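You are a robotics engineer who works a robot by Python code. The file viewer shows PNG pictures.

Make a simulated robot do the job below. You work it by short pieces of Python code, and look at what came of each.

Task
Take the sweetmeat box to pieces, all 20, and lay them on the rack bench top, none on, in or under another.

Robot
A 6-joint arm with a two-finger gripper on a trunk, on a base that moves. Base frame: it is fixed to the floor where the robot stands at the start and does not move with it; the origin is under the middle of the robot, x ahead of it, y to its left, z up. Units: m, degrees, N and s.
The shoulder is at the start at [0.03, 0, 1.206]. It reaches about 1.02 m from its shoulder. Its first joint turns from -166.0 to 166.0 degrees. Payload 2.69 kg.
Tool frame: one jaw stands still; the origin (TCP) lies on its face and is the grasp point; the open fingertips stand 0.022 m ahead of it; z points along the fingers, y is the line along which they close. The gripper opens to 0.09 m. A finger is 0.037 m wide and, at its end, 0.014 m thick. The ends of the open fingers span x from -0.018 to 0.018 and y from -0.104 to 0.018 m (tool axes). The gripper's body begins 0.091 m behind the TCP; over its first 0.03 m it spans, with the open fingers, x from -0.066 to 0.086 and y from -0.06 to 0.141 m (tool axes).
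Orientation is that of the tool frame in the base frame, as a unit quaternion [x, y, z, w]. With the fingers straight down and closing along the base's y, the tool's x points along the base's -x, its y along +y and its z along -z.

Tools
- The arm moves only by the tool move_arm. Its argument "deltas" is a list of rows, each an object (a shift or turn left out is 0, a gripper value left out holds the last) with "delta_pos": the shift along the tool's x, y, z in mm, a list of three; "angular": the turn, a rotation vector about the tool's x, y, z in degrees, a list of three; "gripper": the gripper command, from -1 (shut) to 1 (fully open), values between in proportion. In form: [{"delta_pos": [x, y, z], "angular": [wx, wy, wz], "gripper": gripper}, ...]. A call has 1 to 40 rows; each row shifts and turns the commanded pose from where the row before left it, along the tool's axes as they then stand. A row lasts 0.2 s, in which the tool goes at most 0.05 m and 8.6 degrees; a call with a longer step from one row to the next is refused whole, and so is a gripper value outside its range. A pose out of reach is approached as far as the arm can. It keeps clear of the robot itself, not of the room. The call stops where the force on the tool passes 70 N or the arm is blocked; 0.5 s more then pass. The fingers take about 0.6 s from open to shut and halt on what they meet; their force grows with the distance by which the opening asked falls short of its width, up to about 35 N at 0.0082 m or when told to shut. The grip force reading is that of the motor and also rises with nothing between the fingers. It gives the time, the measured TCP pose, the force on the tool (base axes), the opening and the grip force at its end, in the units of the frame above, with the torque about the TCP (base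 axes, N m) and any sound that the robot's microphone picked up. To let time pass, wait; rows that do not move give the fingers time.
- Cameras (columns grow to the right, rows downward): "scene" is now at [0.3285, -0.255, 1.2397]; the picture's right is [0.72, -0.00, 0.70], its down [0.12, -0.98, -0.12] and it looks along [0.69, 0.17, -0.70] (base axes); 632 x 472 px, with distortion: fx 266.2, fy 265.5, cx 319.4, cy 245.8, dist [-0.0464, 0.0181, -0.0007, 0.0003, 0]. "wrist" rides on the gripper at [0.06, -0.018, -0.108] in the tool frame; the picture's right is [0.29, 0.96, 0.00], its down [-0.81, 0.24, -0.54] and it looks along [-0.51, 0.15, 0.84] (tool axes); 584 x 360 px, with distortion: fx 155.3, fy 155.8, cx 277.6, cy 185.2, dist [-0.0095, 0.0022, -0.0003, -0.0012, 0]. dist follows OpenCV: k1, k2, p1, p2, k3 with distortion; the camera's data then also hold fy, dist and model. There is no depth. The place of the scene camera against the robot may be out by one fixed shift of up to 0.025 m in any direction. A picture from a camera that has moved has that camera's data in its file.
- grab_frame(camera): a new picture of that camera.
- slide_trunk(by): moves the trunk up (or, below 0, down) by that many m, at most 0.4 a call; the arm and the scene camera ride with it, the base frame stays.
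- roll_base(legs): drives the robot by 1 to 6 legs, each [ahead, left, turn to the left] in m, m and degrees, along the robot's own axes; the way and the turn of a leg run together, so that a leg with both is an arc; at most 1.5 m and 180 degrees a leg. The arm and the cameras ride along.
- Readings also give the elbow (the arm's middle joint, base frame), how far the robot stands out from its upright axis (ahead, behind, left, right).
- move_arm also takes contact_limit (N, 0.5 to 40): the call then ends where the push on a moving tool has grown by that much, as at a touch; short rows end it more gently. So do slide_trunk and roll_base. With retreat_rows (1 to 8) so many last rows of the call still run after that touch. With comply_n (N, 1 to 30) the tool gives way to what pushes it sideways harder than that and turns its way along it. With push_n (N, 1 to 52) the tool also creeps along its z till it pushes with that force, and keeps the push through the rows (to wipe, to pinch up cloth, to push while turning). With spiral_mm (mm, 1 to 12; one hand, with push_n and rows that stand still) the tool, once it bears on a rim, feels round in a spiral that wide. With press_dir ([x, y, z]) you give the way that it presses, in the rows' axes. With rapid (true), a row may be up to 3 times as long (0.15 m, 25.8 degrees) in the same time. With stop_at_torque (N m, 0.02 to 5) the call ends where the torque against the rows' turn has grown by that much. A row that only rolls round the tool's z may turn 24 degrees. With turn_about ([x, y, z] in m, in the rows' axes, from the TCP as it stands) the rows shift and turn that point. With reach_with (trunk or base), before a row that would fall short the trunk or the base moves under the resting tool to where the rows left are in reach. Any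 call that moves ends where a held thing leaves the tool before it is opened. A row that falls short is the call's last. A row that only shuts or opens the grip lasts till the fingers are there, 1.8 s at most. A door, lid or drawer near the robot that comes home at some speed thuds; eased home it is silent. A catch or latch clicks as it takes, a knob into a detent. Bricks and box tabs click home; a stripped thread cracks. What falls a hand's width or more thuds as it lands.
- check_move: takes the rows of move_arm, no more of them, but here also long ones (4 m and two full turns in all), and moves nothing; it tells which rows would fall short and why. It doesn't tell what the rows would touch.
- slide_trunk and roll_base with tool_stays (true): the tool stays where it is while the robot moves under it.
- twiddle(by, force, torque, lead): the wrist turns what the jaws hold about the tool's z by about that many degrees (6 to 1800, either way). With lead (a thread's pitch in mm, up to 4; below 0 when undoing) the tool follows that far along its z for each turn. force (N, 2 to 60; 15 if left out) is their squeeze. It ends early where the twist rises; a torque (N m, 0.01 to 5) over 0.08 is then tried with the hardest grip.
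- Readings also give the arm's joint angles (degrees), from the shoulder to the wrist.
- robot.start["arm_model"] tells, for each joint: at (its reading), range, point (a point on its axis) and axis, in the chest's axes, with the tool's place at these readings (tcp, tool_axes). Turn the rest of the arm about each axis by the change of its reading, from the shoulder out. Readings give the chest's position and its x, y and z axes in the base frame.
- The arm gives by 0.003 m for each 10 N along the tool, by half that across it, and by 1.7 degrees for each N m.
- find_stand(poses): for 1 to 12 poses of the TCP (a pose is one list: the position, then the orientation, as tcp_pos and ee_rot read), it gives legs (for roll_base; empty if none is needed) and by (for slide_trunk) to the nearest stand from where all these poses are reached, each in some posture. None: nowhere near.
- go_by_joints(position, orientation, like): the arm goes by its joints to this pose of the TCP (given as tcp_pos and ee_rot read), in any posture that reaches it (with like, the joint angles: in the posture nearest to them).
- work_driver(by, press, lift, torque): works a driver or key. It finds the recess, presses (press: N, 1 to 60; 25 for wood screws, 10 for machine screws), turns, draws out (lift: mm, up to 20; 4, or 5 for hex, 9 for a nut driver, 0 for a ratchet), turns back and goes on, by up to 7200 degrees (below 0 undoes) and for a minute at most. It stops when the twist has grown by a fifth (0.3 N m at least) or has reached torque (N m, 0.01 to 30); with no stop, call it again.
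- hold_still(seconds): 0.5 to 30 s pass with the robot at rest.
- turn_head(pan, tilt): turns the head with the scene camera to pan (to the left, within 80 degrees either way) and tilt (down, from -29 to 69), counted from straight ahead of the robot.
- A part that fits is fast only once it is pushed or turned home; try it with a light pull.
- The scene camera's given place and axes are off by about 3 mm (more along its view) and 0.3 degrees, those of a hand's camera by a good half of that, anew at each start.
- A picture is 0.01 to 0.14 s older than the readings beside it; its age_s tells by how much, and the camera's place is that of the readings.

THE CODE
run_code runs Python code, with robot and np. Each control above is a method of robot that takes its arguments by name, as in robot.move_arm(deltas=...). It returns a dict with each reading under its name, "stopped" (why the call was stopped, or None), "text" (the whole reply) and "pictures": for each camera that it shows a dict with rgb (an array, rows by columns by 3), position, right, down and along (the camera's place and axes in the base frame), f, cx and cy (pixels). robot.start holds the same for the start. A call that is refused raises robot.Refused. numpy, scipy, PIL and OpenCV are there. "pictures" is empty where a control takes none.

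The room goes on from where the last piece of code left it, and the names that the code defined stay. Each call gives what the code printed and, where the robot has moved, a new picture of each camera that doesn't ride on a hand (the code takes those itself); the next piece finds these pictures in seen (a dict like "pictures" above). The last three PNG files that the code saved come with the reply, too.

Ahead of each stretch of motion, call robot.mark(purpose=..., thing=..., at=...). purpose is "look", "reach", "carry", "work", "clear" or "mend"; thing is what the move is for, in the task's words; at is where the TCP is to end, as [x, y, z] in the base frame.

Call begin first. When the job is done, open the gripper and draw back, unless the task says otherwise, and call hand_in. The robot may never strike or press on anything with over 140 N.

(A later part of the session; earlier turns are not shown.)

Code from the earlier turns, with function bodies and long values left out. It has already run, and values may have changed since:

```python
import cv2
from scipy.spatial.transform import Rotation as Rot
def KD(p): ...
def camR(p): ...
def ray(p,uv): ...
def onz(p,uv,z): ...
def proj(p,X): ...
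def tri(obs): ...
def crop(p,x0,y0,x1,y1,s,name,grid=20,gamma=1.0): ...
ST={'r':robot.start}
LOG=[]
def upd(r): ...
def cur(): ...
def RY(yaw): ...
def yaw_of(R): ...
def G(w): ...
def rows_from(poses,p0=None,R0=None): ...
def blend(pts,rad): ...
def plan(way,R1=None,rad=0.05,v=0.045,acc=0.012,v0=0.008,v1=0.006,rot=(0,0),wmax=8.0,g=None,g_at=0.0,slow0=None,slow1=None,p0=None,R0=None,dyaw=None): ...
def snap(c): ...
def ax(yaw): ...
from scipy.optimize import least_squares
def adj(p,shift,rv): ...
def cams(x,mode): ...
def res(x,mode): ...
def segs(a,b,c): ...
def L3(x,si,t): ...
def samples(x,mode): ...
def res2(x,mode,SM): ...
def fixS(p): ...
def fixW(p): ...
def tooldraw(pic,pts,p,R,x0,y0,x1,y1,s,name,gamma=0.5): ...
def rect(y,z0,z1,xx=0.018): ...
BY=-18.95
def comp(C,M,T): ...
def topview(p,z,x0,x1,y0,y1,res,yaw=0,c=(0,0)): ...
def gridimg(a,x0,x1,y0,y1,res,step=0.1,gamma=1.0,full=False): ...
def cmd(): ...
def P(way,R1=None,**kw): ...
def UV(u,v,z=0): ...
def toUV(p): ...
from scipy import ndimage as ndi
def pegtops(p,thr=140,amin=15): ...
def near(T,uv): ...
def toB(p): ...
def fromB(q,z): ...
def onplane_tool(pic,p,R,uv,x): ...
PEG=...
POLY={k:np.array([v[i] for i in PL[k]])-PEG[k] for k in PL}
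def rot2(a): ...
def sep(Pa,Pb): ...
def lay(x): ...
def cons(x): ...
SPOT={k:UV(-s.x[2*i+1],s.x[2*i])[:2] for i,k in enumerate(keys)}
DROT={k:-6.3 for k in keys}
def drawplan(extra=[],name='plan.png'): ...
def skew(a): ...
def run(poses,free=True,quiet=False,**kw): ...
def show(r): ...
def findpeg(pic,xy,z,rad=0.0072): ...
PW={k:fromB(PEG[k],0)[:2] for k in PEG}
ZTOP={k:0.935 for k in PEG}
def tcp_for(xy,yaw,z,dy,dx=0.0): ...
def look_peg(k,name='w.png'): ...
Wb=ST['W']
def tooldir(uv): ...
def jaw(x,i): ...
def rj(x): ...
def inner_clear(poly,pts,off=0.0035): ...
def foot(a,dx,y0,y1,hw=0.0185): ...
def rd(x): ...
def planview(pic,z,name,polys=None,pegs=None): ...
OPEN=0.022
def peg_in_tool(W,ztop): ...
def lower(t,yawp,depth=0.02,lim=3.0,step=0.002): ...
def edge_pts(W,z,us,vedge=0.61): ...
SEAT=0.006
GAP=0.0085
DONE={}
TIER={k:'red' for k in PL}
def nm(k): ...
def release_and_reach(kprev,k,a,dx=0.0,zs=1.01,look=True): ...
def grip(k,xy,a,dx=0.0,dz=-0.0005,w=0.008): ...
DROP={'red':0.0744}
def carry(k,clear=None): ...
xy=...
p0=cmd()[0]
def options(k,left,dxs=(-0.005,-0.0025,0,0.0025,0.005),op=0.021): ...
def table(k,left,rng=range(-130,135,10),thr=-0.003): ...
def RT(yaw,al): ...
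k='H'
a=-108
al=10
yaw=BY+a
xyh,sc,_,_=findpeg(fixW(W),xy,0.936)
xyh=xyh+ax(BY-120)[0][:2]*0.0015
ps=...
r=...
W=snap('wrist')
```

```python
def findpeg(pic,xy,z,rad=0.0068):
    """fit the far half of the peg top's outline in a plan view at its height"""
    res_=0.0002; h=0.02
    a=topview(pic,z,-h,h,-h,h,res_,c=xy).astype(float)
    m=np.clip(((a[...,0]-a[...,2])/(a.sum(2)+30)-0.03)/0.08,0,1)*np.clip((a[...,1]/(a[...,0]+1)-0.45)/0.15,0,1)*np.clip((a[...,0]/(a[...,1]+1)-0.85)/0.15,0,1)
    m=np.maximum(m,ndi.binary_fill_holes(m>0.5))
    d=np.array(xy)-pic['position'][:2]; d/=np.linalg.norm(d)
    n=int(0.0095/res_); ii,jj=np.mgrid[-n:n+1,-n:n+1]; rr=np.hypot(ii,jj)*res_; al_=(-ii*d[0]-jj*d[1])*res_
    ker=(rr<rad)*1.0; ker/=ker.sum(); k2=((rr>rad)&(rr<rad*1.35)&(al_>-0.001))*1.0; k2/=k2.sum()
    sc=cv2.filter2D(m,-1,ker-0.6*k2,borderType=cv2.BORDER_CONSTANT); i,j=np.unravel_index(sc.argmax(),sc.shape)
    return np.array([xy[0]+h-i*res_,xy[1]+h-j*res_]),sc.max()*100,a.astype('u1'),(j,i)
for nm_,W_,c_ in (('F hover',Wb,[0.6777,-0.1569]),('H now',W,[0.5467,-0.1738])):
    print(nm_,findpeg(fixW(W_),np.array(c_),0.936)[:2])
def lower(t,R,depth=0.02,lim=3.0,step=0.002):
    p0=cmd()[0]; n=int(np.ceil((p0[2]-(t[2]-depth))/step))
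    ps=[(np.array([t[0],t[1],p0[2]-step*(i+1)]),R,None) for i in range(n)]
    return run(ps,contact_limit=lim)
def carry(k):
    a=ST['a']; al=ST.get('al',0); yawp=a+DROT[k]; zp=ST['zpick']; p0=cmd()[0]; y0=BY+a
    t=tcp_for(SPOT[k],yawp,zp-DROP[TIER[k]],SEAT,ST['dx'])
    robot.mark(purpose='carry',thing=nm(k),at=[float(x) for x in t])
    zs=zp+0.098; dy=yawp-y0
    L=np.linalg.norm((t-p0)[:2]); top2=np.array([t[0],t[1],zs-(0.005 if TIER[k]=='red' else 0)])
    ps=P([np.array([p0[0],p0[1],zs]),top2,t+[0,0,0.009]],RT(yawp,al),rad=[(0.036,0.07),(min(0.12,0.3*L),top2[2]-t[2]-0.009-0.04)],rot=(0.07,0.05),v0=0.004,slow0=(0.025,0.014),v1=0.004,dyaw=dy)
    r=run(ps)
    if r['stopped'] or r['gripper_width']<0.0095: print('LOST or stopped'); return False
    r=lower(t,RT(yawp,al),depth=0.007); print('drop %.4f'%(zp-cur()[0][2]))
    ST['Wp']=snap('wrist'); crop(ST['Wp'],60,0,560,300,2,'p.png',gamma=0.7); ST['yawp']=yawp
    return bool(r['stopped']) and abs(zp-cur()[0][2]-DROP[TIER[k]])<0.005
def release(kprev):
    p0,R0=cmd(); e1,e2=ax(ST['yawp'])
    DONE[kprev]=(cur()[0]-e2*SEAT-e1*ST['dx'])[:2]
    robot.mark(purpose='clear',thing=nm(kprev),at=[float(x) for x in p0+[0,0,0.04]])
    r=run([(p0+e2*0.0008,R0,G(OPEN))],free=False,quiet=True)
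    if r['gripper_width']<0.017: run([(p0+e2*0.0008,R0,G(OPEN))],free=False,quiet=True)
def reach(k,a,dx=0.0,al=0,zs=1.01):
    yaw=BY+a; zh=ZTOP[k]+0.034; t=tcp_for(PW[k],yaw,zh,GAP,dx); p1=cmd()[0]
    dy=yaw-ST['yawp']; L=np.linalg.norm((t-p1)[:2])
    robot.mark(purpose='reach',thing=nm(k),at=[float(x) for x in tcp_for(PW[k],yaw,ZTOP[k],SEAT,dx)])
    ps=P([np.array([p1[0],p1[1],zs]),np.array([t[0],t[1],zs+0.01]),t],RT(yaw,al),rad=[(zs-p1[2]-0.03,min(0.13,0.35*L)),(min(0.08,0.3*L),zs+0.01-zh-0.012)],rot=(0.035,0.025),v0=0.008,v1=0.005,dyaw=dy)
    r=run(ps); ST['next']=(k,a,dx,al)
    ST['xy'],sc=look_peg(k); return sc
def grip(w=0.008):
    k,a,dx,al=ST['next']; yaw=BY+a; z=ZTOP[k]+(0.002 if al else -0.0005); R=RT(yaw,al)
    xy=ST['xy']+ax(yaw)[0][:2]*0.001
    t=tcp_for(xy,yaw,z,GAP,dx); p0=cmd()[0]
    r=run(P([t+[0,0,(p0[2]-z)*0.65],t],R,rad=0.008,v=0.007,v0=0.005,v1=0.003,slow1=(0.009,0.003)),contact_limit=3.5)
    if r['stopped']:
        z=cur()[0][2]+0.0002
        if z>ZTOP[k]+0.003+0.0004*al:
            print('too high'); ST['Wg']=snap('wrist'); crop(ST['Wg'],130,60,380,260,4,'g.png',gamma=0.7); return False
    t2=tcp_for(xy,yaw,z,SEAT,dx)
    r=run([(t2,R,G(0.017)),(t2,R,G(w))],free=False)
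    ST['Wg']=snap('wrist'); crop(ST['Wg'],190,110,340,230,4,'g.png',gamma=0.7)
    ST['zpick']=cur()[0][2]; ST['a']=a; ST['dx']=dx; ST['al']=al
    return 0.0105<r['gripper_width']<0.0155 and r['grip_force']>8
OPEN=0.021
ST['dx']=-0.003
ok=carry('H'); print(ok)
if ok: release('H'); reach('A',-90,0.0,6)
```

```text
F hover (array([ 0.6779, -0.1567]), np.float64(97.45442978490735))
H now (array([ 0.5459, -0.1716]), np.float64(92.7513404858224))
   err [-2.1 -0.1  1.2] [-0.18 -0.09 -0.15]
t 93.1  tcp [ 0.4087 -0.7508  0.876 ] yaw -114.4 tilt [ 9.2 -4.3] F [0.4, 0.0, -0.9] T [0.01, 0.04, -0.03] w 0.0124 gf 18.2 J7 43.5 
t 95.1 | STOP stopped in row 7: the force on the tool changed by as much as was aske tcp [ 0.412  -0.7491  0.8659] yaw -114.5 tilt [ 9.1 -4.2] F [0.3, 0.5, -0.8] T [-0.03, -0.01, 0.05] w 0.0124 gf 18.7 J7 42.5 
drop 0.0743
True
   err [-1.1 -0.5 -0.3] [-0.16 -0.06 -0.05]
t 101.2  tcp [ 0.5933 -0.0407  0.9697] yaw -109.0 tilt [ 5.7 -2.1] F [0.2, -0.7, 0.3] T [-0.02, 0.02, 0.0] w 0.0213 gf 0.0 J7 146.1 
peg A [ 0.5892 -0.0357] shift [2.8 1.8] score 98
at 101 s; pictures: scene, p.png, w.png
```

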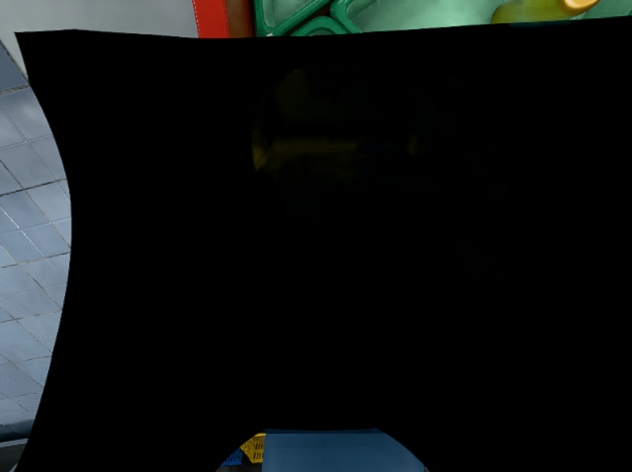

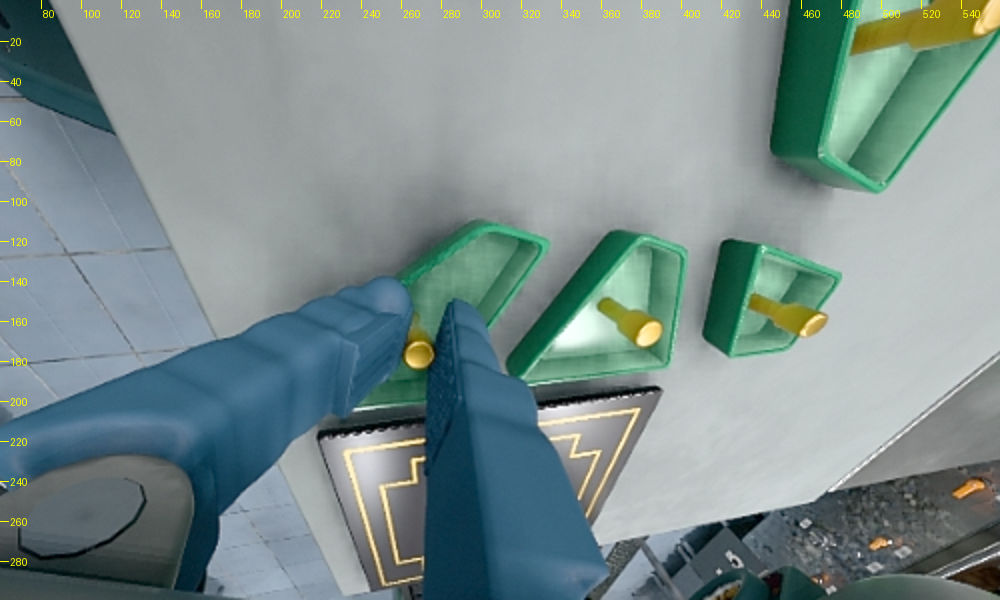

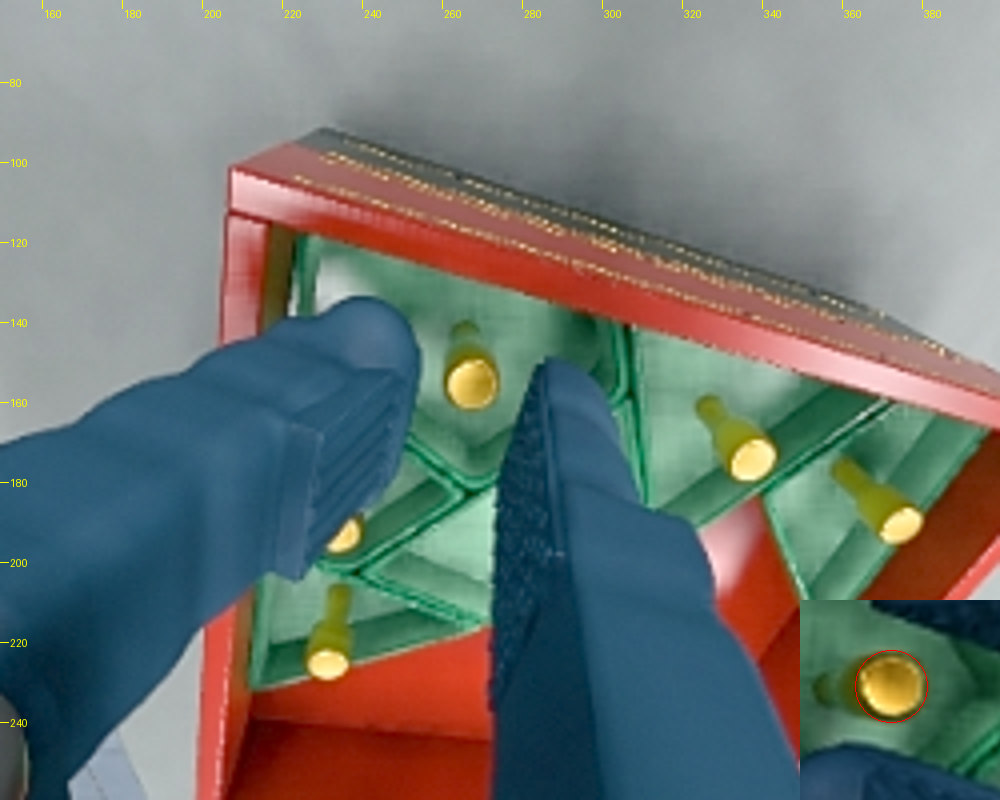

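```python
ST['next']=('A',-90,0.002,6)
ok=grip(); print(ok)
if ok: ok=carry('A'); print(ok)
if ok: release('A'); reach('E',-60,0.0,6)
```

```text
err [ 2.  -0.2  1.2] [-0.16 -0.06 -0.05]
t 103.3  tcp [ 0.5982 -0.0415  0.9392] yaw -109.0 tilt [ 5.7 -2.1] F [-0.1, -0.2, -0.3] T [0.02, 0.0, 0.0] w 0.0213 gf 0.1 J7 146.5 
   err [ 2.  -1.9  0.8] [0.02 0.08 0.12]
t 104.4  tcp [ 0.5959 -0.0423  0.9388] yaw -108.8 tilt [ 5.6 -1.9] F [-0.4, 0.1, -0.1] T [-0.01, 0.0, 0.0] w 0.0121 gf 19.0 J7 146.4 
True
   err [ 0.1 -2.6 -0.7] [ 0.18  0.14 -0.02]
t 108.8  tcp [ 0.4383 -0.5235  0.8727] yaw -96.3 tilt [ 5.8 -0.5] F [-0.4, -0.4, 0.1] T [0.02, -0.01, -0.03] w 0.0121 gf 18.9 J7 33.2 
t 110.7 | STOP stopped in row 7: the force on the tool changed by as much as was aske tcp [ 0.439  -0.5206  0.8635] yaw -96.3 tilt [ 5.9 -0.6] F [0.9, 0.1, 3.4] T [-0.01, 0.08, 0.01] w 0.0121 gf 18.3 J7 14.1 
drop 0.0753
True
   err [0.8 1.6 0.4] [ 0.16 -0.09  0.01]
t 115.2  tcp [ 0.6188 -0.1132  0.9704] yaw -79.0 tilt [6.  1.3] F [0.4, -0.5, 0.5] T [-0.05, 0.02, 0.01] w 0.0213 gf 0.0 J7 103.7 
peg E [ 0.6133 -0.1142] shift [3.6 2.2] score 97
at 115 s; pictures: scene, g.png, p.png, w.png
```

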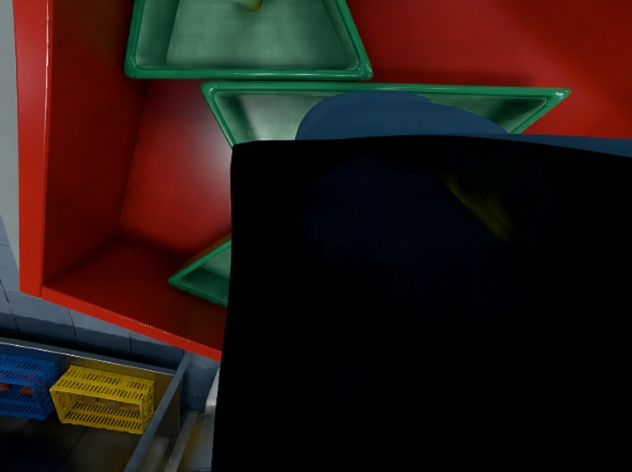

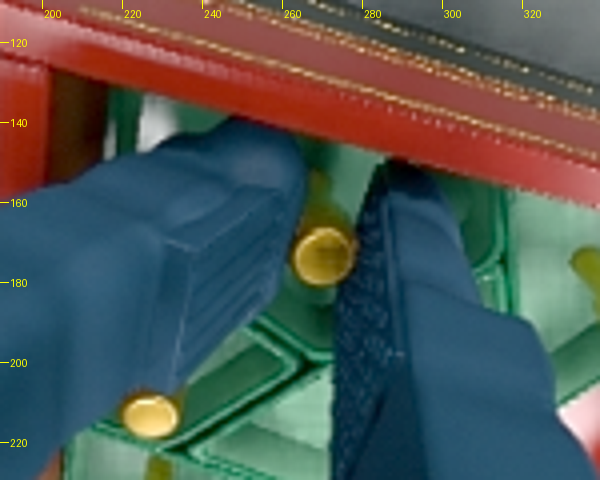

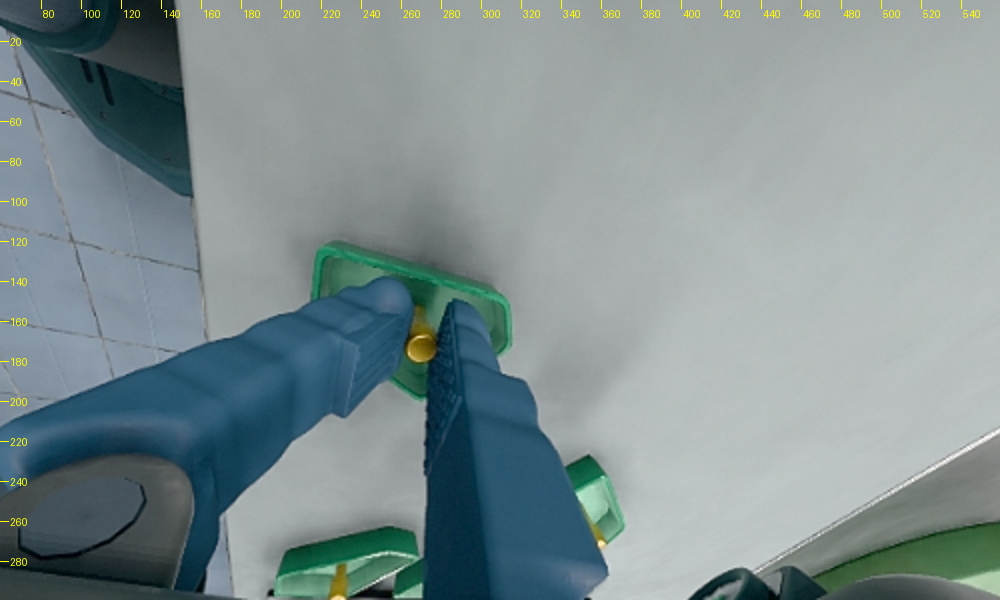

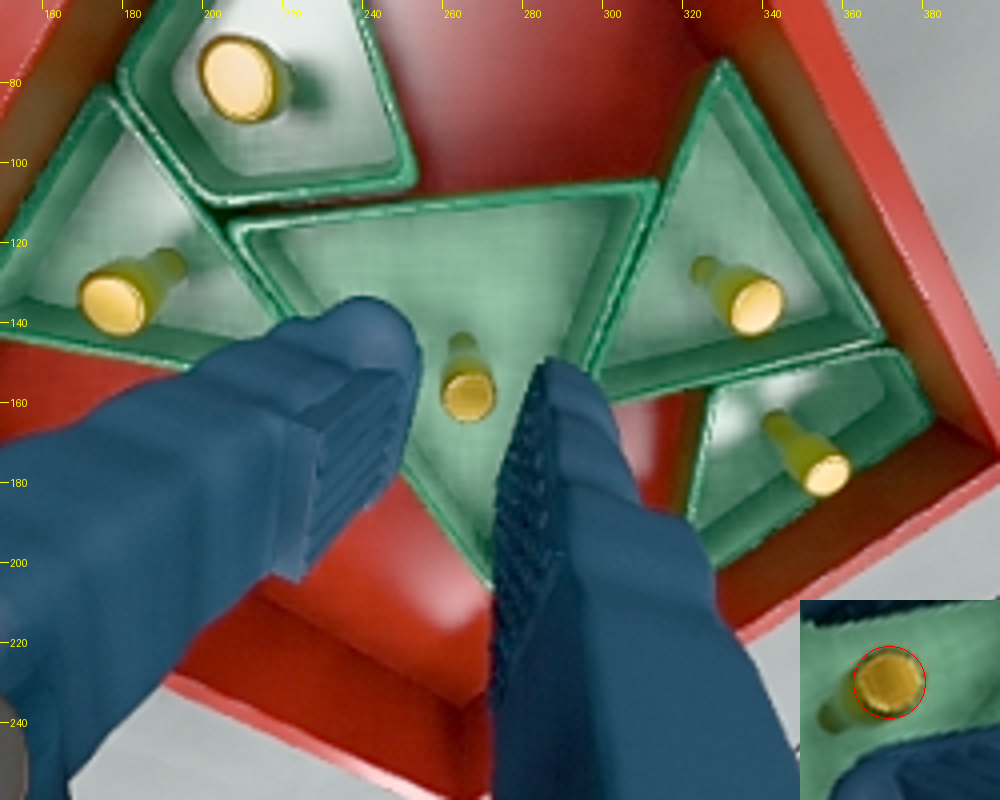

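```python
import re
for t_ in LOG[-14:]:
    print(re.search(r'tcp_pos: .*',t_).group(0), re.search(r'joint angles: .*',t_).group(0), re.search(r'trunk travel.*',t_).group(0)[-18:])
AM=robot.start['arm_model']
def fk(q):
    Rm=Rot.identity(); t=np.zeros(3)
    for i in range(7):
        a=np.array(AM['axis'][i],float)
        if np.linalg.norm(a)<0.5: continue
        Ri=Rot.from_rotvec(a/np.linalg.norm(a)*np.radians(q[i]-AM['at'][i])); pt=np.array(AM['point'][i])
        t=t+Rm.apply(pt-Ri.apply(pt)); Rm=Rm*Ri
    return t+Rm.apply(AM['tcp']), Rm*Rot.from_matrix(np.array(AM['tool_axes']).T)
def ik(p,R,dz=0,q0=None):
    ch=np.array(ST['r']['chest position'])+[0,0,dz]; q0=np.array(q0 if q0 is not None else ST['r']['joint angles'],float); idx=[0,1,3,4,5,6]
    def f(x):
        q=np.zeros(7); q[idx]=x; pp,RR=fk(q); return np.r_[(pp+ch-p)*100,(RR*R.inv()).as_rotvec()*30]
    s=least_squares(f,q0[idx]); q=np.zeros(7); q[idx]=s.x; return np.round(q,0),round(s.cost,3)
print(fk(ST['r']['joint angles'])[0]+ST['r']['chest position'],cur()[0])
for dz in (0,-0.06,-0.1,-0.14):
    print(dz)
    for nm_,p_,R_ in (('D',np.r_[SPOT['D'],0.864],RT(-6,12)),('G',np.r_[SPOT['G'],0.864],RT(84,10)),('near',UV(0.5,0.06,0.864),RT(-6,0)),('near-90',UV(0.5,0.06,0.864),RT(-96,8)),('C hover',np.r_[PW['C'],1.04],RT(-19,8)),('far',UV(0.55,0.44,0.864),RT(-6,0))):
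        print('  ',nm_,*ik(p_,R_,dz,[0,45,0,100,0,35,0]))
```

```text
tcp_pos: [0.5513, -0.1793, 0.9434] joint angles: [-18.6, 41.1, 0.0, 108.2, 0.6, 30.6, 156.9] ): [-0.275, 0.265]
tcp_pos: [0.5499, -0.1786, 0.9433] joint angles: [-18.9, 41.1, 0.0, 108.5, -0.4, 30.1, 158.1] ): [-0.275, 0.265]
tcp_pos: [0.5541, -0.1712, 0.937] joint angles: [-23.4, 40.8, 0.0, 111.4, -21.9, 24.2, 169.8] ): [-0.275, 0.265]
tcp_pos: [0.5511, -0.1736, 0.9402] joint angles: [-23.2, 40.3, 0.0, 112.2, -21.8, 23.6, 169.7] ): [-0.275, 0.265]
tcp_pos: [0.4087, -0.7508, 0.876] joint angles: [50.6, 48.0, 0.0, 111.3, 21.1, 12.2, 43.5] ): [-0.275, 0.265]
tcp_pos: [0.412, -0.7491, 0.8659] joint angles: [50.3, 49.3, 0.0, 110.8, 22.3, 11.4, 42.5] ): [-0.275, 0.265]
tcp_pos: [0.412, -0.7499, 0.8653] joint angles: [50.2, 49.4, 0.0, 110.5, 21.6, 11.7, 43.3] ): [-0.275, 0.265]
tcp_pos: [0.5933, -0.0407, 0.9697] joint angles: [-31.4, 45.9, 0.0, 91.9, -7.7, 38.4, 146.1] ): [-0.275, 0.265]
tcp_pos: [0.5982, -0.0415, 0.9392] joint angles: [-31.2, 49.3, 0.0, 90.9, -8.1, 36.0, 146.5] ): [-0.275, 0.265]
tcp_pos: [0.5959, -0.0423, 0.9388] joint angles: [-31.3, 49.2, 0.0, 91.3, -7.9, 35.7, 146.4] ): [-0.275, 0.265]
tcp_pos: [0.4383, -0.5235, 0.8727] joint angles: [25.6, 42.9, 0.0, 129.0, 37.5, 3.3, 33.2] ): [-0.275, 0.265]
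tcp_pos: [0.439, -0.5206, 0.8635] joint angles: [25.3, 44.4, 0.0, 128.7, 56.9, 2.4, 14.1] ): [-0.275, 0.265]
tcp_pos: [0.439, -0.5212, 0.862] joint angles: [25.4, 44.3, 0.0, 128.6, 59.7, 2.5, 11.2] ): [-0.275, 0.265]
tcp_pos: [0.6188, -0.1132, 0.9704] joint angles: [-23.1, 44.0, 0.0, 95.9, -2.1, 33.9, 103.7] ): [-0.275, 0.265]
[ 0.6178 -0.1084  0.9733] [ 0.6188 -0.1132  0.9704]
0
   D [ 43.  47.   0. 122.  28.  21. -64.] 0.0
   G [  44.   50.    0.  112.  -13.   28. -116.] 0.0
   near [  1.  43.   0. 135.   3.   2.   2.] 0.0
   near-90 [  0.  43.   0. 140.   4. -11.  92.] 0.0
   C hover [-18.  51.   0.  70.   8.  55.  33.] 0.0
   far [ 7. 75.  0. 49.  0. 56. -1.] 0.0
-0.06
   D [ 43.  38.   0. 124.  22.  27. -57.] 0.0
   G [  44.   42.    0.  113.  -11.   33. -118.] 0.0
   near [  1.  33.   0. 137.   1.  10.   5.] 0.0
   near-90 [  0.  32.   0. 142.  16.  -3.  80.] 0.0
   C hover [-18.  47.   0.  67.   7.  61.  34.] 0.0
   far [ 7. 69.  0. 52.  0. 60. -1.] 0.0
-0.1
   D [ 43.  33.   0. 125.  19.  31. -54.] 0.0
   G [  44.   37.    0.  114.  -10.   38. -119.] 0.0
   near [  1.  27.   0. 138.   0.  16.   5.] 0.0
   near-90 [  0.  25.   0. 143. -10.   4. 106.] 0.0
   C hover [-18.  45.   0.  64.   7.  66.  35.] 0.0
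   far [ 7. 65.  0. 52.  0. 63. -1.] 0.0
-0.14
   D [ 43.  27.   0. 125.  16.  37. -51.] 0.0
   G [  44.   33.    0.  114.   -9.   42. -121.] 0.0
   near [  1.  20.   0. 137.   0.  22.   5.] 0.0
   near-90 [  0.  18.   0. 143.  -4.  11.  99.] 0.0
   C hover [-18.  44.   0.  61.   7.  71.  35.] 0.0
   far [ 7. 62.  0. 52.  0. 66. -1.] 0.0
at 115 s; pictures: none, as the robot has not moved
```

```python
ok=grip(); print(ok)
if ok: ok=carry('E'); print(ok)
if ok: release('E'); reach('C',0,0.0,8)
```

```text
err [-0.6  0.9 -2. ] [ 0.26 -0.33  0.01]
t 117.2  tcp [ 0.6212 -0.1127  0.936 ] yaw -79.0 tilt [6.2 1.4] F [1.1, 0.4, -0.9] T [0.02, 0.04, -0.01] w 0.0213 gf 0.1 J7 103.7 
   err [ 0.6  0.4 -0.8] [ 0.07  0.14 -0.16]
t 117.9  tcp [ 0.6199 -0.1137  0.9372] yaw -79.1 tilt [5.7 1.2] F [-0.8, 0.4, 0.3] T [0.03, 0.07, -0.04] w 0.0126 gf 18.3 J7 103.7 
True
   err [-0.8  0.7  0. ] [ 0.04 -0.2  -0.26]
t 122.9  tcp [ 0.4853 -0.6256  0.8718] yaw -66.6 tilt [5.7 2.4] F [-0.6, 0.7, -0.8] T [0.02, 0.0, -0.01] w 0.0126 gf 18.1 J7 14.5 
t 124.8 | STOP stopped in row 7: the force on the tool changed by as much as was aske tcp [ 0.4862 -0.6264  0.8627] yaw -66.5 tilt [5.3 2.5] F [0.0, -0.4, 1.0] T [-0.07, 0.1, -0.03] w 0.0126 gf 17.9 J7 14.6 
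drop 0.0745
True
   err [-1.3  1.8  2.9] [ 0.01 -0.06  0.02]
t 130.5  tcp [ 0.7157 -0.0855  0.9729] yaw -18.9 tilt [2.6 7.6] F [-0.1, 0.0, 0.3] T [-0.02, 0.0, 0.01] w 0.0212 gf 0.0 J7 33.1 
peg C [ 0.7166 -0.0954] shift [2.4 0. ] score 96
at 131 s; pictures: scene, g.png, p.png, w.png
```

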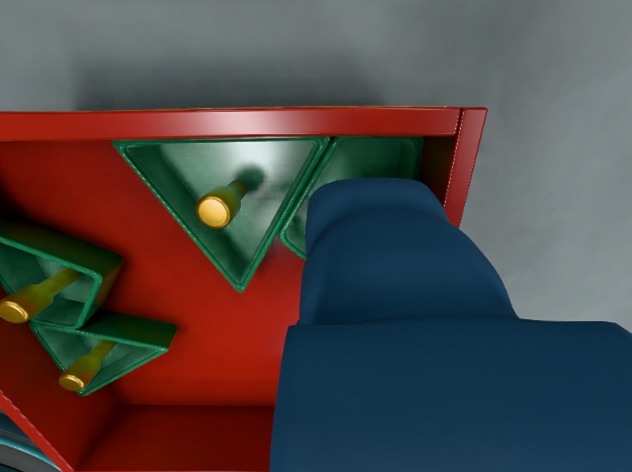

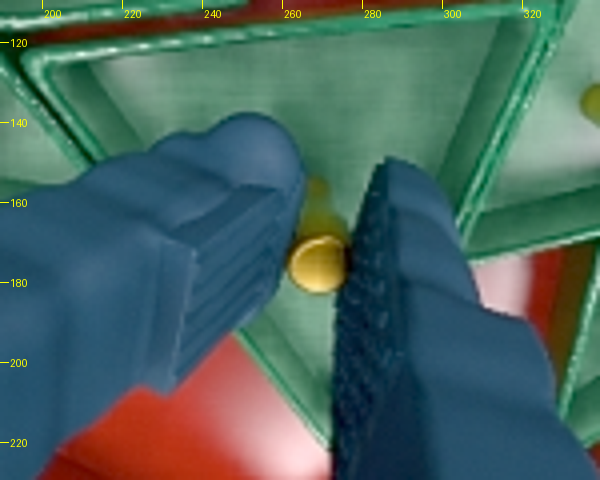

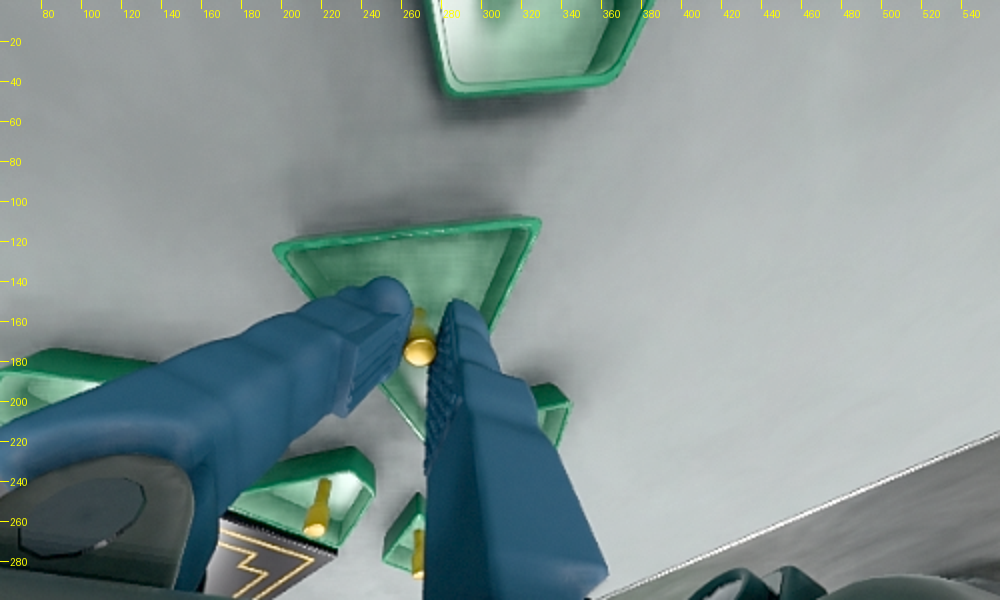

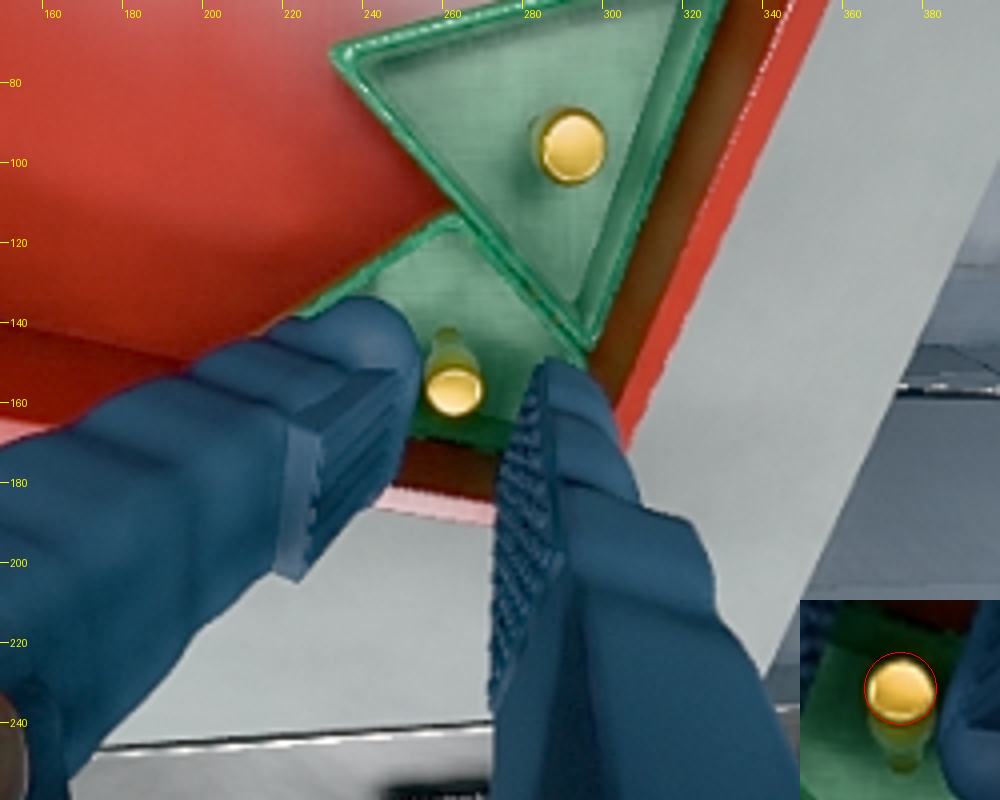

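```python
ST['next']=('C',0,-0.002,8)
ok=grip(); print(ok)
if ok: ok=carry('C'); print(ok)
PW['B']=PW['B']+[0.002,0.001]
if ok: release('C'); reach('B',0,0.0,11)
```

```text
err [ 0.4 -2.5 -1.9] [ 0.01 -0.06  0.02]
t 132.7  tcp [ 0.7188 -0.0895  0.9361] yaw -18.9 tilt [2.6 7.6] F [-1.2, 0.2, 0.0] T [0.07, -0.01, -0.01] w 0.0212 gf 0.1 J7 32.3 
   err [ 0.5 -0.1 -0.6] [-0.04  0.29  0.04]
t 133.6  tcp [ 0.7181 -0.0895  0.9374] yaw -18.9 tilt [2.3 7.5] F [-1.0, -1.1, 0.0] T [-0.02, 0.06, 0.01] w 0.0122 gf 17.8 J7 32.4 
True
   err [ 2.9 -0.4  0.7] [-0.18  0.11 -0.02]
t 138.4  tcp [ 0.6363 -0.5624  0.8727] yaw -6.3 tilt [0.8 7.7] F [0.5, -0.1, 0.1] T [0.0, -0.04, 0.03] w 0.012 gf 16.6 J7 -26.1 
t 140.2 | STOP stopped in row 6: the force on the tool changed by as much as was aske tcp [ 0.6326 -0.5627  0.8637] yaw -6.4 tilt [0.9 7.6] F [0.0, 0.2, 0.2] T [-0.04, 0.0, 0.01] w 0.012 gf 17.5 J7 -26.1 
drop 0.0737
True
   err [ 1.  -2.5  2.1] [-0.03  0.2   0.12]
t 145.1  tcp [ 0.6681 -0.0592  0.9721] yaw -18.9 tilt [ 3.3 10.3] F [0.4, 0.1, 1.1] T [0.01, -0.01, 0.0] w 0.0214 gf 0.1 J7 32.0 
peg B [ 0.6649 -0.067 ] shift [ 0.6 -2.2] score 96
at 145 s; pictures: scene, g.png, p.png, w.png
```

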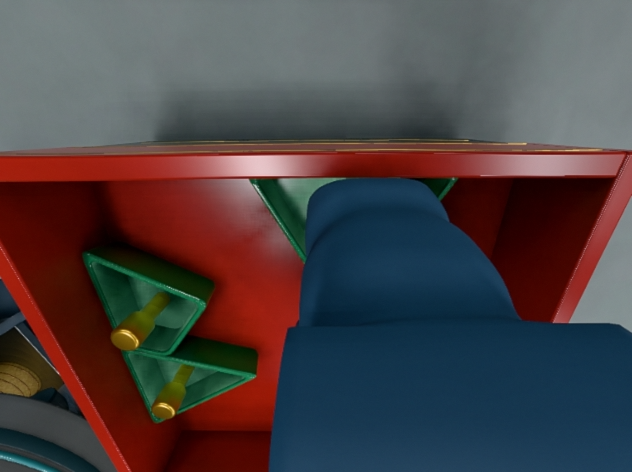

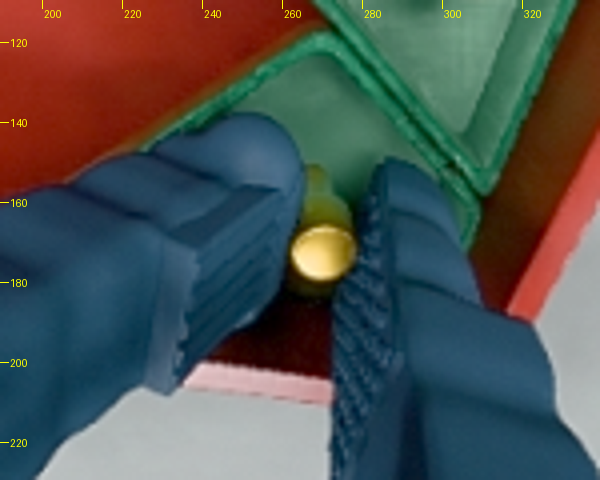

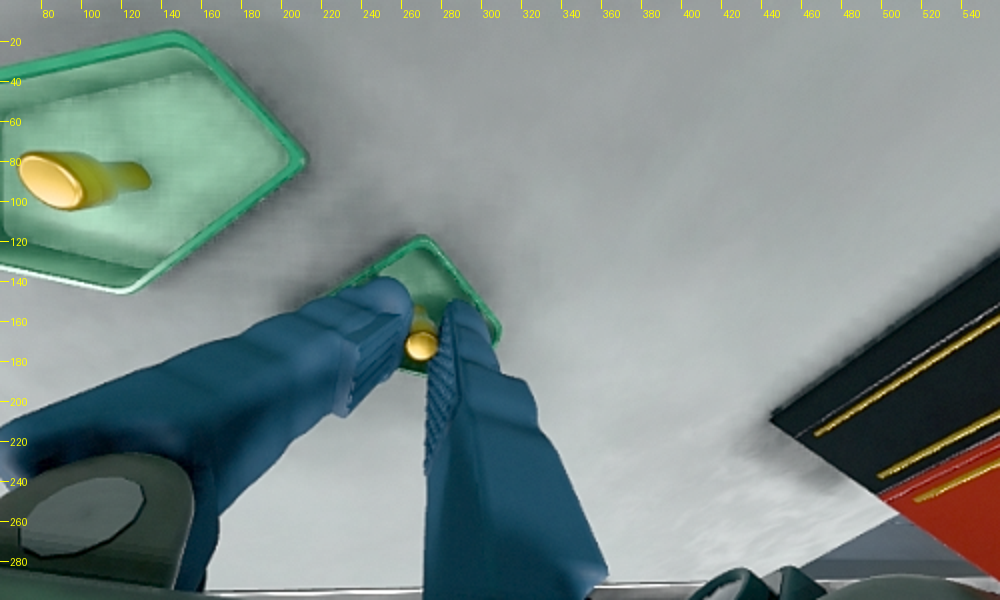

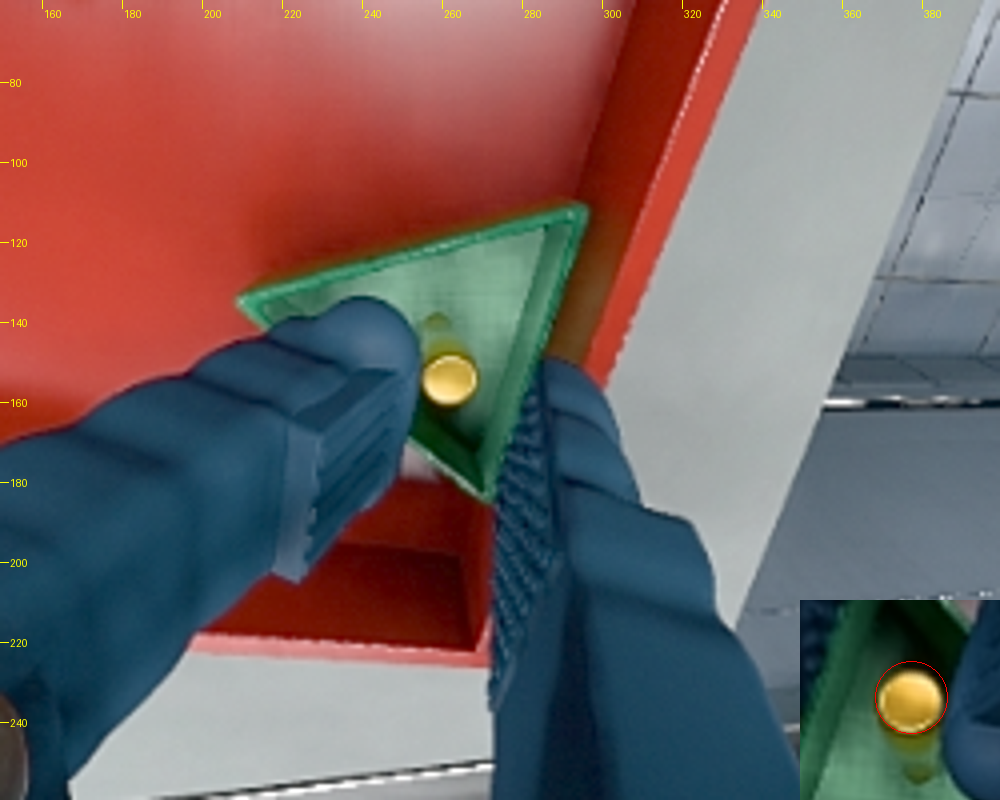

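```python
k='B'; a=-80; al=11; dx=0.003; PW[k]=ST['xy'].copy()
t=tcp_for(PW[k],BY+a,0.970,GAP,dx)
robot.mark(purpose='reach',thing=nm(k),at=[float(x) for x in tcp_for(PW[k],BY+a,0.938,SEAT,dx)])
fs=np.linspace(0,1,12)[1:]; fs=0.6*fs+0.4*(3*fs**2-2*fs**3)
ps=[(tcp_for(PW[k],BY+a*f,0.972+0.003*np.sin(np.pi*f)-0.002*f,GAP,dx*f),RT(BY+a*f,al),None) for f in fs]
print(max(np.linalg.norm(r_['angular']) for r_ in rows_from(ps,*cmd())))
if max(np.linalg.norm(r_['angular']) for r_ in rows_from(ps,*cmd()))>8.5:
    fs=np.linspace(0,1,13)[1:]; fs=0.6*fs+0.4*(3*fs**2-2*fs**3)
    ps=[(tcp_for(PW[k],BY+a*f,0.972+0.003*np.sin(np.pi*f)-0.002*f,GAP,dx*f),RT(BY+a*f,al),None) for f in fs]
r=run(ps); ST['next']=(k,a,dx,al); ST['xy'],sc=look_peg(k)
```

```text
8.715135914029108
   err [-1.5  0.1 -3. ] [ 0.09  0.09 -0.33]
t 148.0  tcp [ 0.6713 -0.0711  0.967 ] yaw -99.3 tilt [10.7 -1.7] F [-0.1, -0.7, -1.0] T [0.0, 0.02, -0.02] w 0.0214 gf 0.1 J7 133.2 
peg B [ 0.6645 -0.063 ] shift [-0.4  4. ] score 98
at 148 s; pictures: scene, w.png
```

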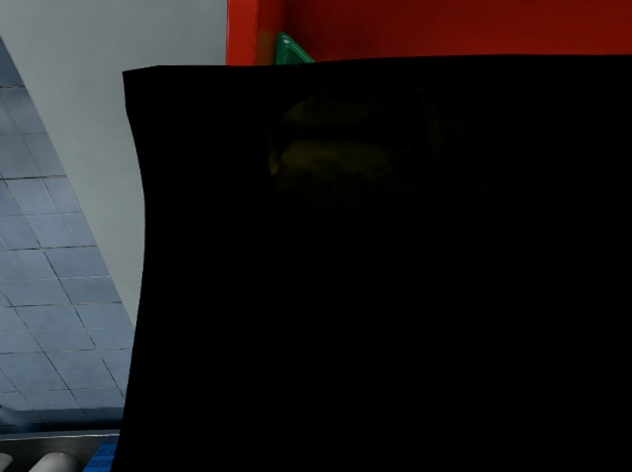

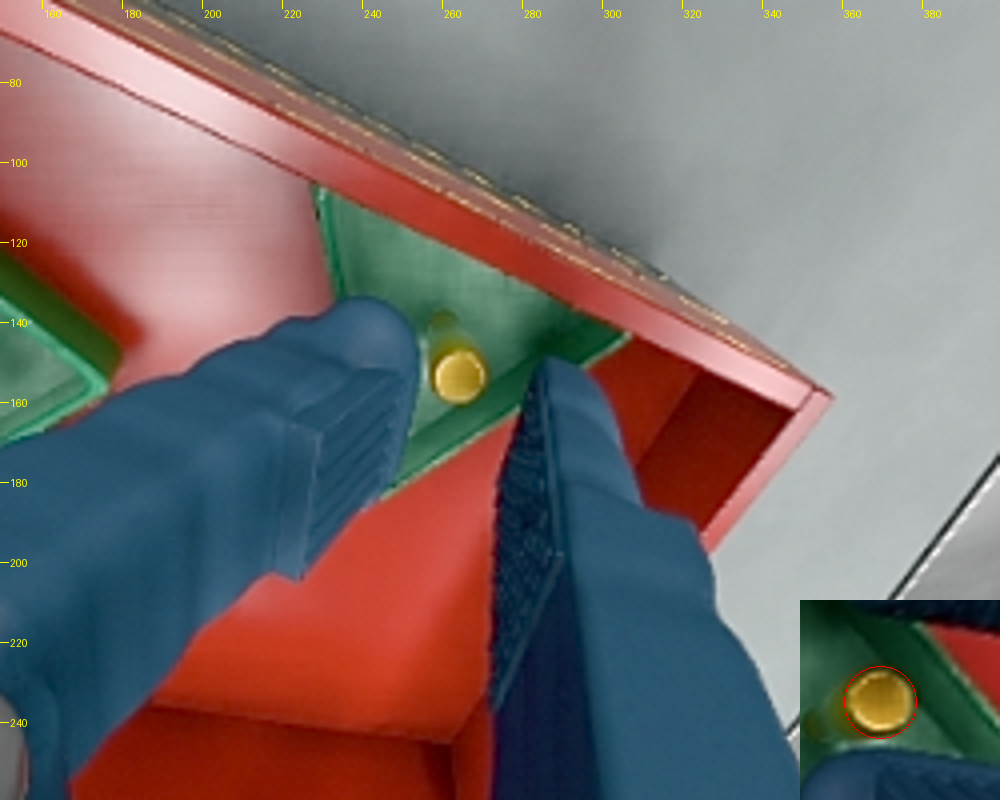

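```python
ST['xy']=ST['xy']+ax(BY-80)[0][:2]*0.002
ok=grip(); print(ok)
if ok: ok=carry('B'); print(ok)
if ok: release('B'); reach('G',-5,0.003,12)
```

```text
err [-0.6  3.2  0.8] [ 0.06  0.09 -0.01]
t 149.9  tcp [ 0.6714 -0.067   0.9388] yaw -99.0 tilt [10.7 -1.6] F [0.1, -0.1, 0.5] T [0.01, 0.0, 0.0] w 0.0214 gf 0.0 J7 134.1 
   err [-0.5  0.6  1. ] [-0.12 -0.06 -0.02]
t 151.1  tcp [ 0.669  -0.0692  0.939 ] yaw -98.9 tilt [10.9 -1.8] F [-0.2, 1.0, 0.5] T [0.02, -0.02, 0.01] w 0.0127 gf 17.8 J7 134.8 
True
   err [-1.5  2.2 -0.8] [-0.05  0.12  0.12]
t 156.1  tcp [ 0.5536 -0.5336  0.8728] yaw -86.2 tilt [10.8  0.7] F [-0.2, -0.2, -0.4] T [-0.01, 0.01, 0.03] w 0.0125 gf 16.5 J7 37.6 
t 157.8 | STOP stopped in row 6: the force on the tool changed by as much as was aske tcp [ 0.557  -0.5374  0.8656] yaw -86.2 tilt [10.7  0.6] F [0.0, 0.3, 0.3] T [0.01, 0.02, 0.0] w 0.0125 gf 15.9 J7 37.0 
drop 0.0734
True
   err [ 2.4 -2.3 -0.5] [-0.26  0.    0.14]
t 162.6  tcp [ 0.5421 -0.1272  0.9695] yaw -23.8 tilt [ 4.8 10.6] F [-0.1, -1.0, 0.1] T [-0.01, 0.03, -0.02] w 0.0212 gf 0.0 J7 25.1 
peg G [ 0.5362 -0.1294] shift [2.6 2. ] score 96
at 163 s; pictures: scene, g.png, p.png, w.png
```

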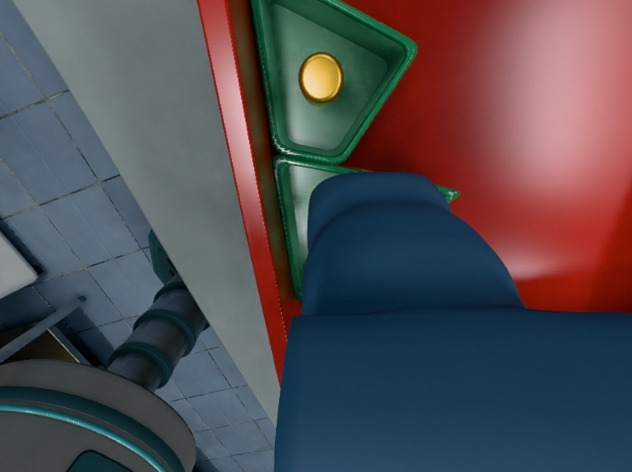

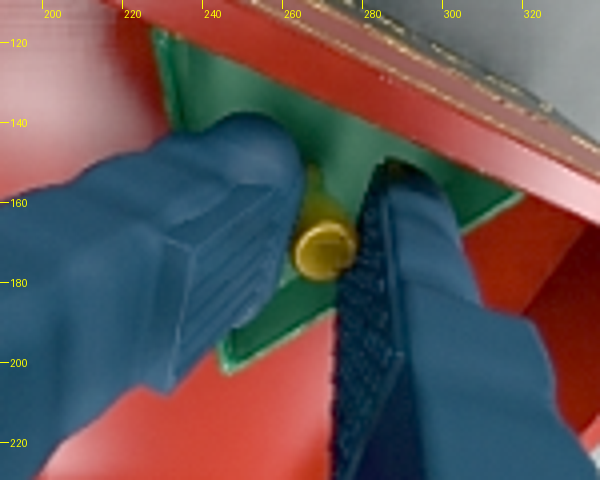

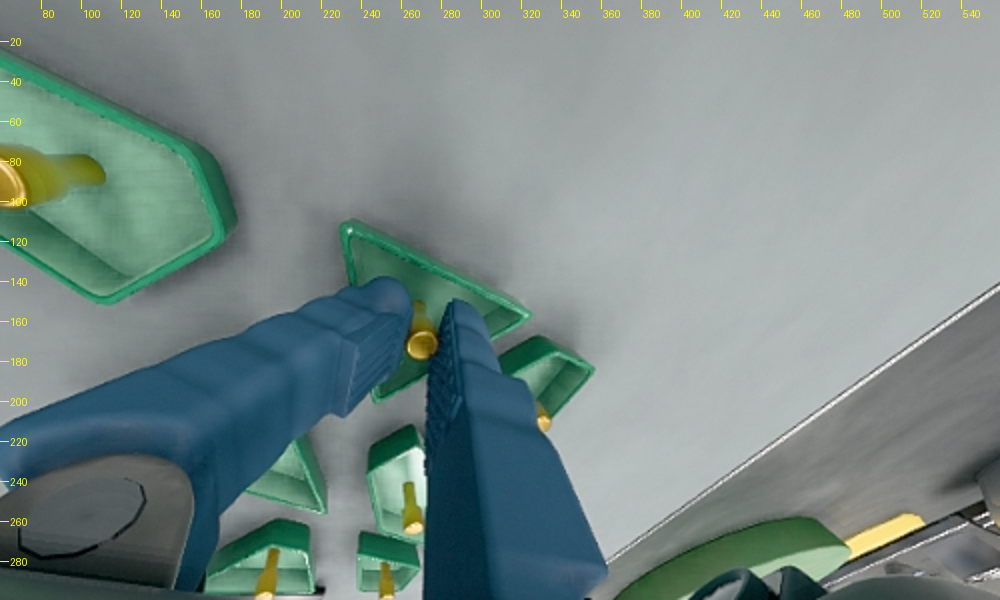

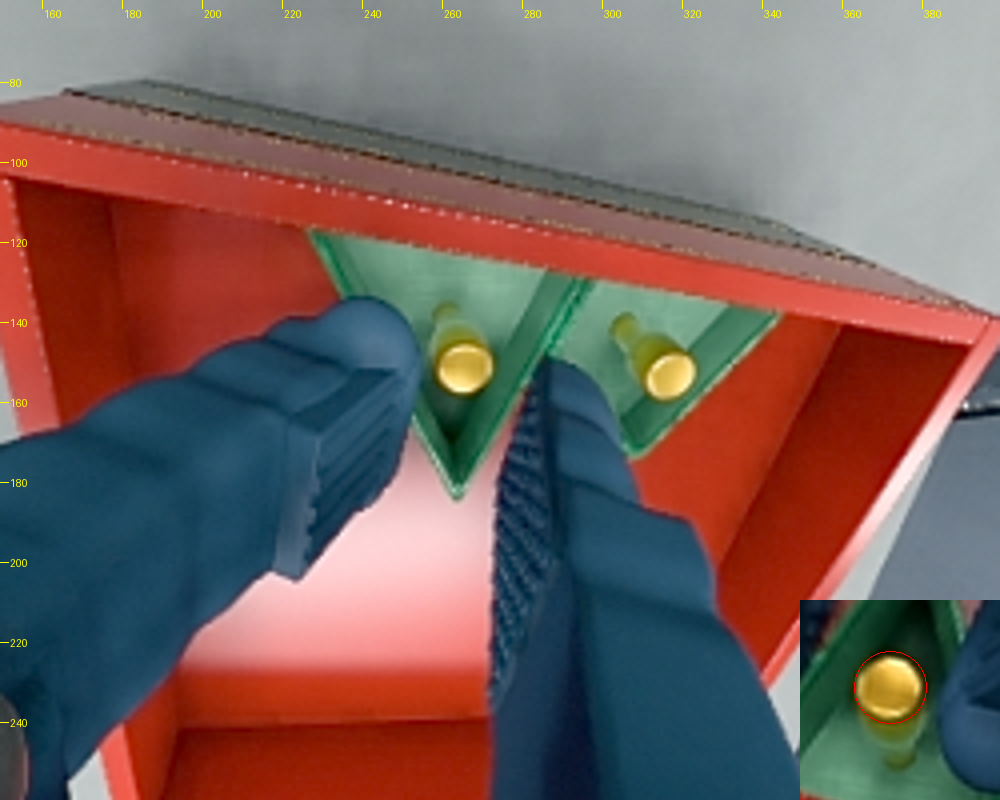

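```python
ST['xy']=ST['xy']+ax(BY-5)[0][:2]*0.001
xyD,scD,_,_=findpeg(fixW(ST['W']),PW['D'],0.936); print('D',xyD,scD,toB(xyD[None]))
ok=grip(); print(ok)
if ok: ok=carry('G'); print(ok)
PW['D']=xyD+[0.002,0]
if ok: release('G'); reach('D',0,0.005,12)
```

```text
D [ 0.5486 -0.0772] 98.38594797693068 [[-0.0835  0.0305]]
t 165.0 | STOP stopped in row 7: the force on the tool changed by as much as was aske tcp [ 0.5423 -0.123   0.9383] yaw -23.8 tilt [ 4.8 10.6] F [0.3, -0.6, 0.5] T [-0.04, -0.01, 0.03] w 0.0212 gf 0.0 J7 22.3 
   err [-2.8 -0.1  1.3] [-0.18 -0.13  0.13]
t 166.1  tcp [ 0.5404 -0.1261  0.9398] yaw -23.8 tilt [ 4.9 10.7] F [0.8, 0.7, -0.3] T [-0.02, 0.0, -0.03] w 0.0124 gf 18.0 J7 20.8 
True
   err [ 0.3  0.  -1.1] [ 0.24  0.02 -0.13]
t 171.3  tcp [ 0.3763 -0.6735  0.8733] yaw -11.4 tilt [ 2.3 11.9] F [0.4, 0.3, -0.3] T [-0.03, 0.01, 0.03] w 0.0122 gf 16.9 J7 -57.4 
t 173.1 | STOP stopped in row 6: the force on the tool changed by as much as was aske tcp [ 0.3741 -0.6719  0.8643] yaw -11.6 tilt [ 2.2 11.6] F [0.4, 0.0, 2.0] T [-0.06, 0.04, 0.0] w 0.0122 gf 16.6 J7 -58.1 
drop 0.0755
True
   err [-0.9 -1.1  0.7] [-0.22  0.17  0.09]
t 179.3  tcp [ 0.5571 -0.0719  0.9707] yaw -18.9 tilt [ 3.7 11.1] F [-0.4, -0.5, -0.4] T [0.05, 0.0, -0.02] w 0.0211 gf 0.1 J7 27.6 
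peg D [ 0.5486 -0.0776] shift [-2.  -0.4] score 95
at 179 s; pictures: scene, g.png, p.png, w.png
```

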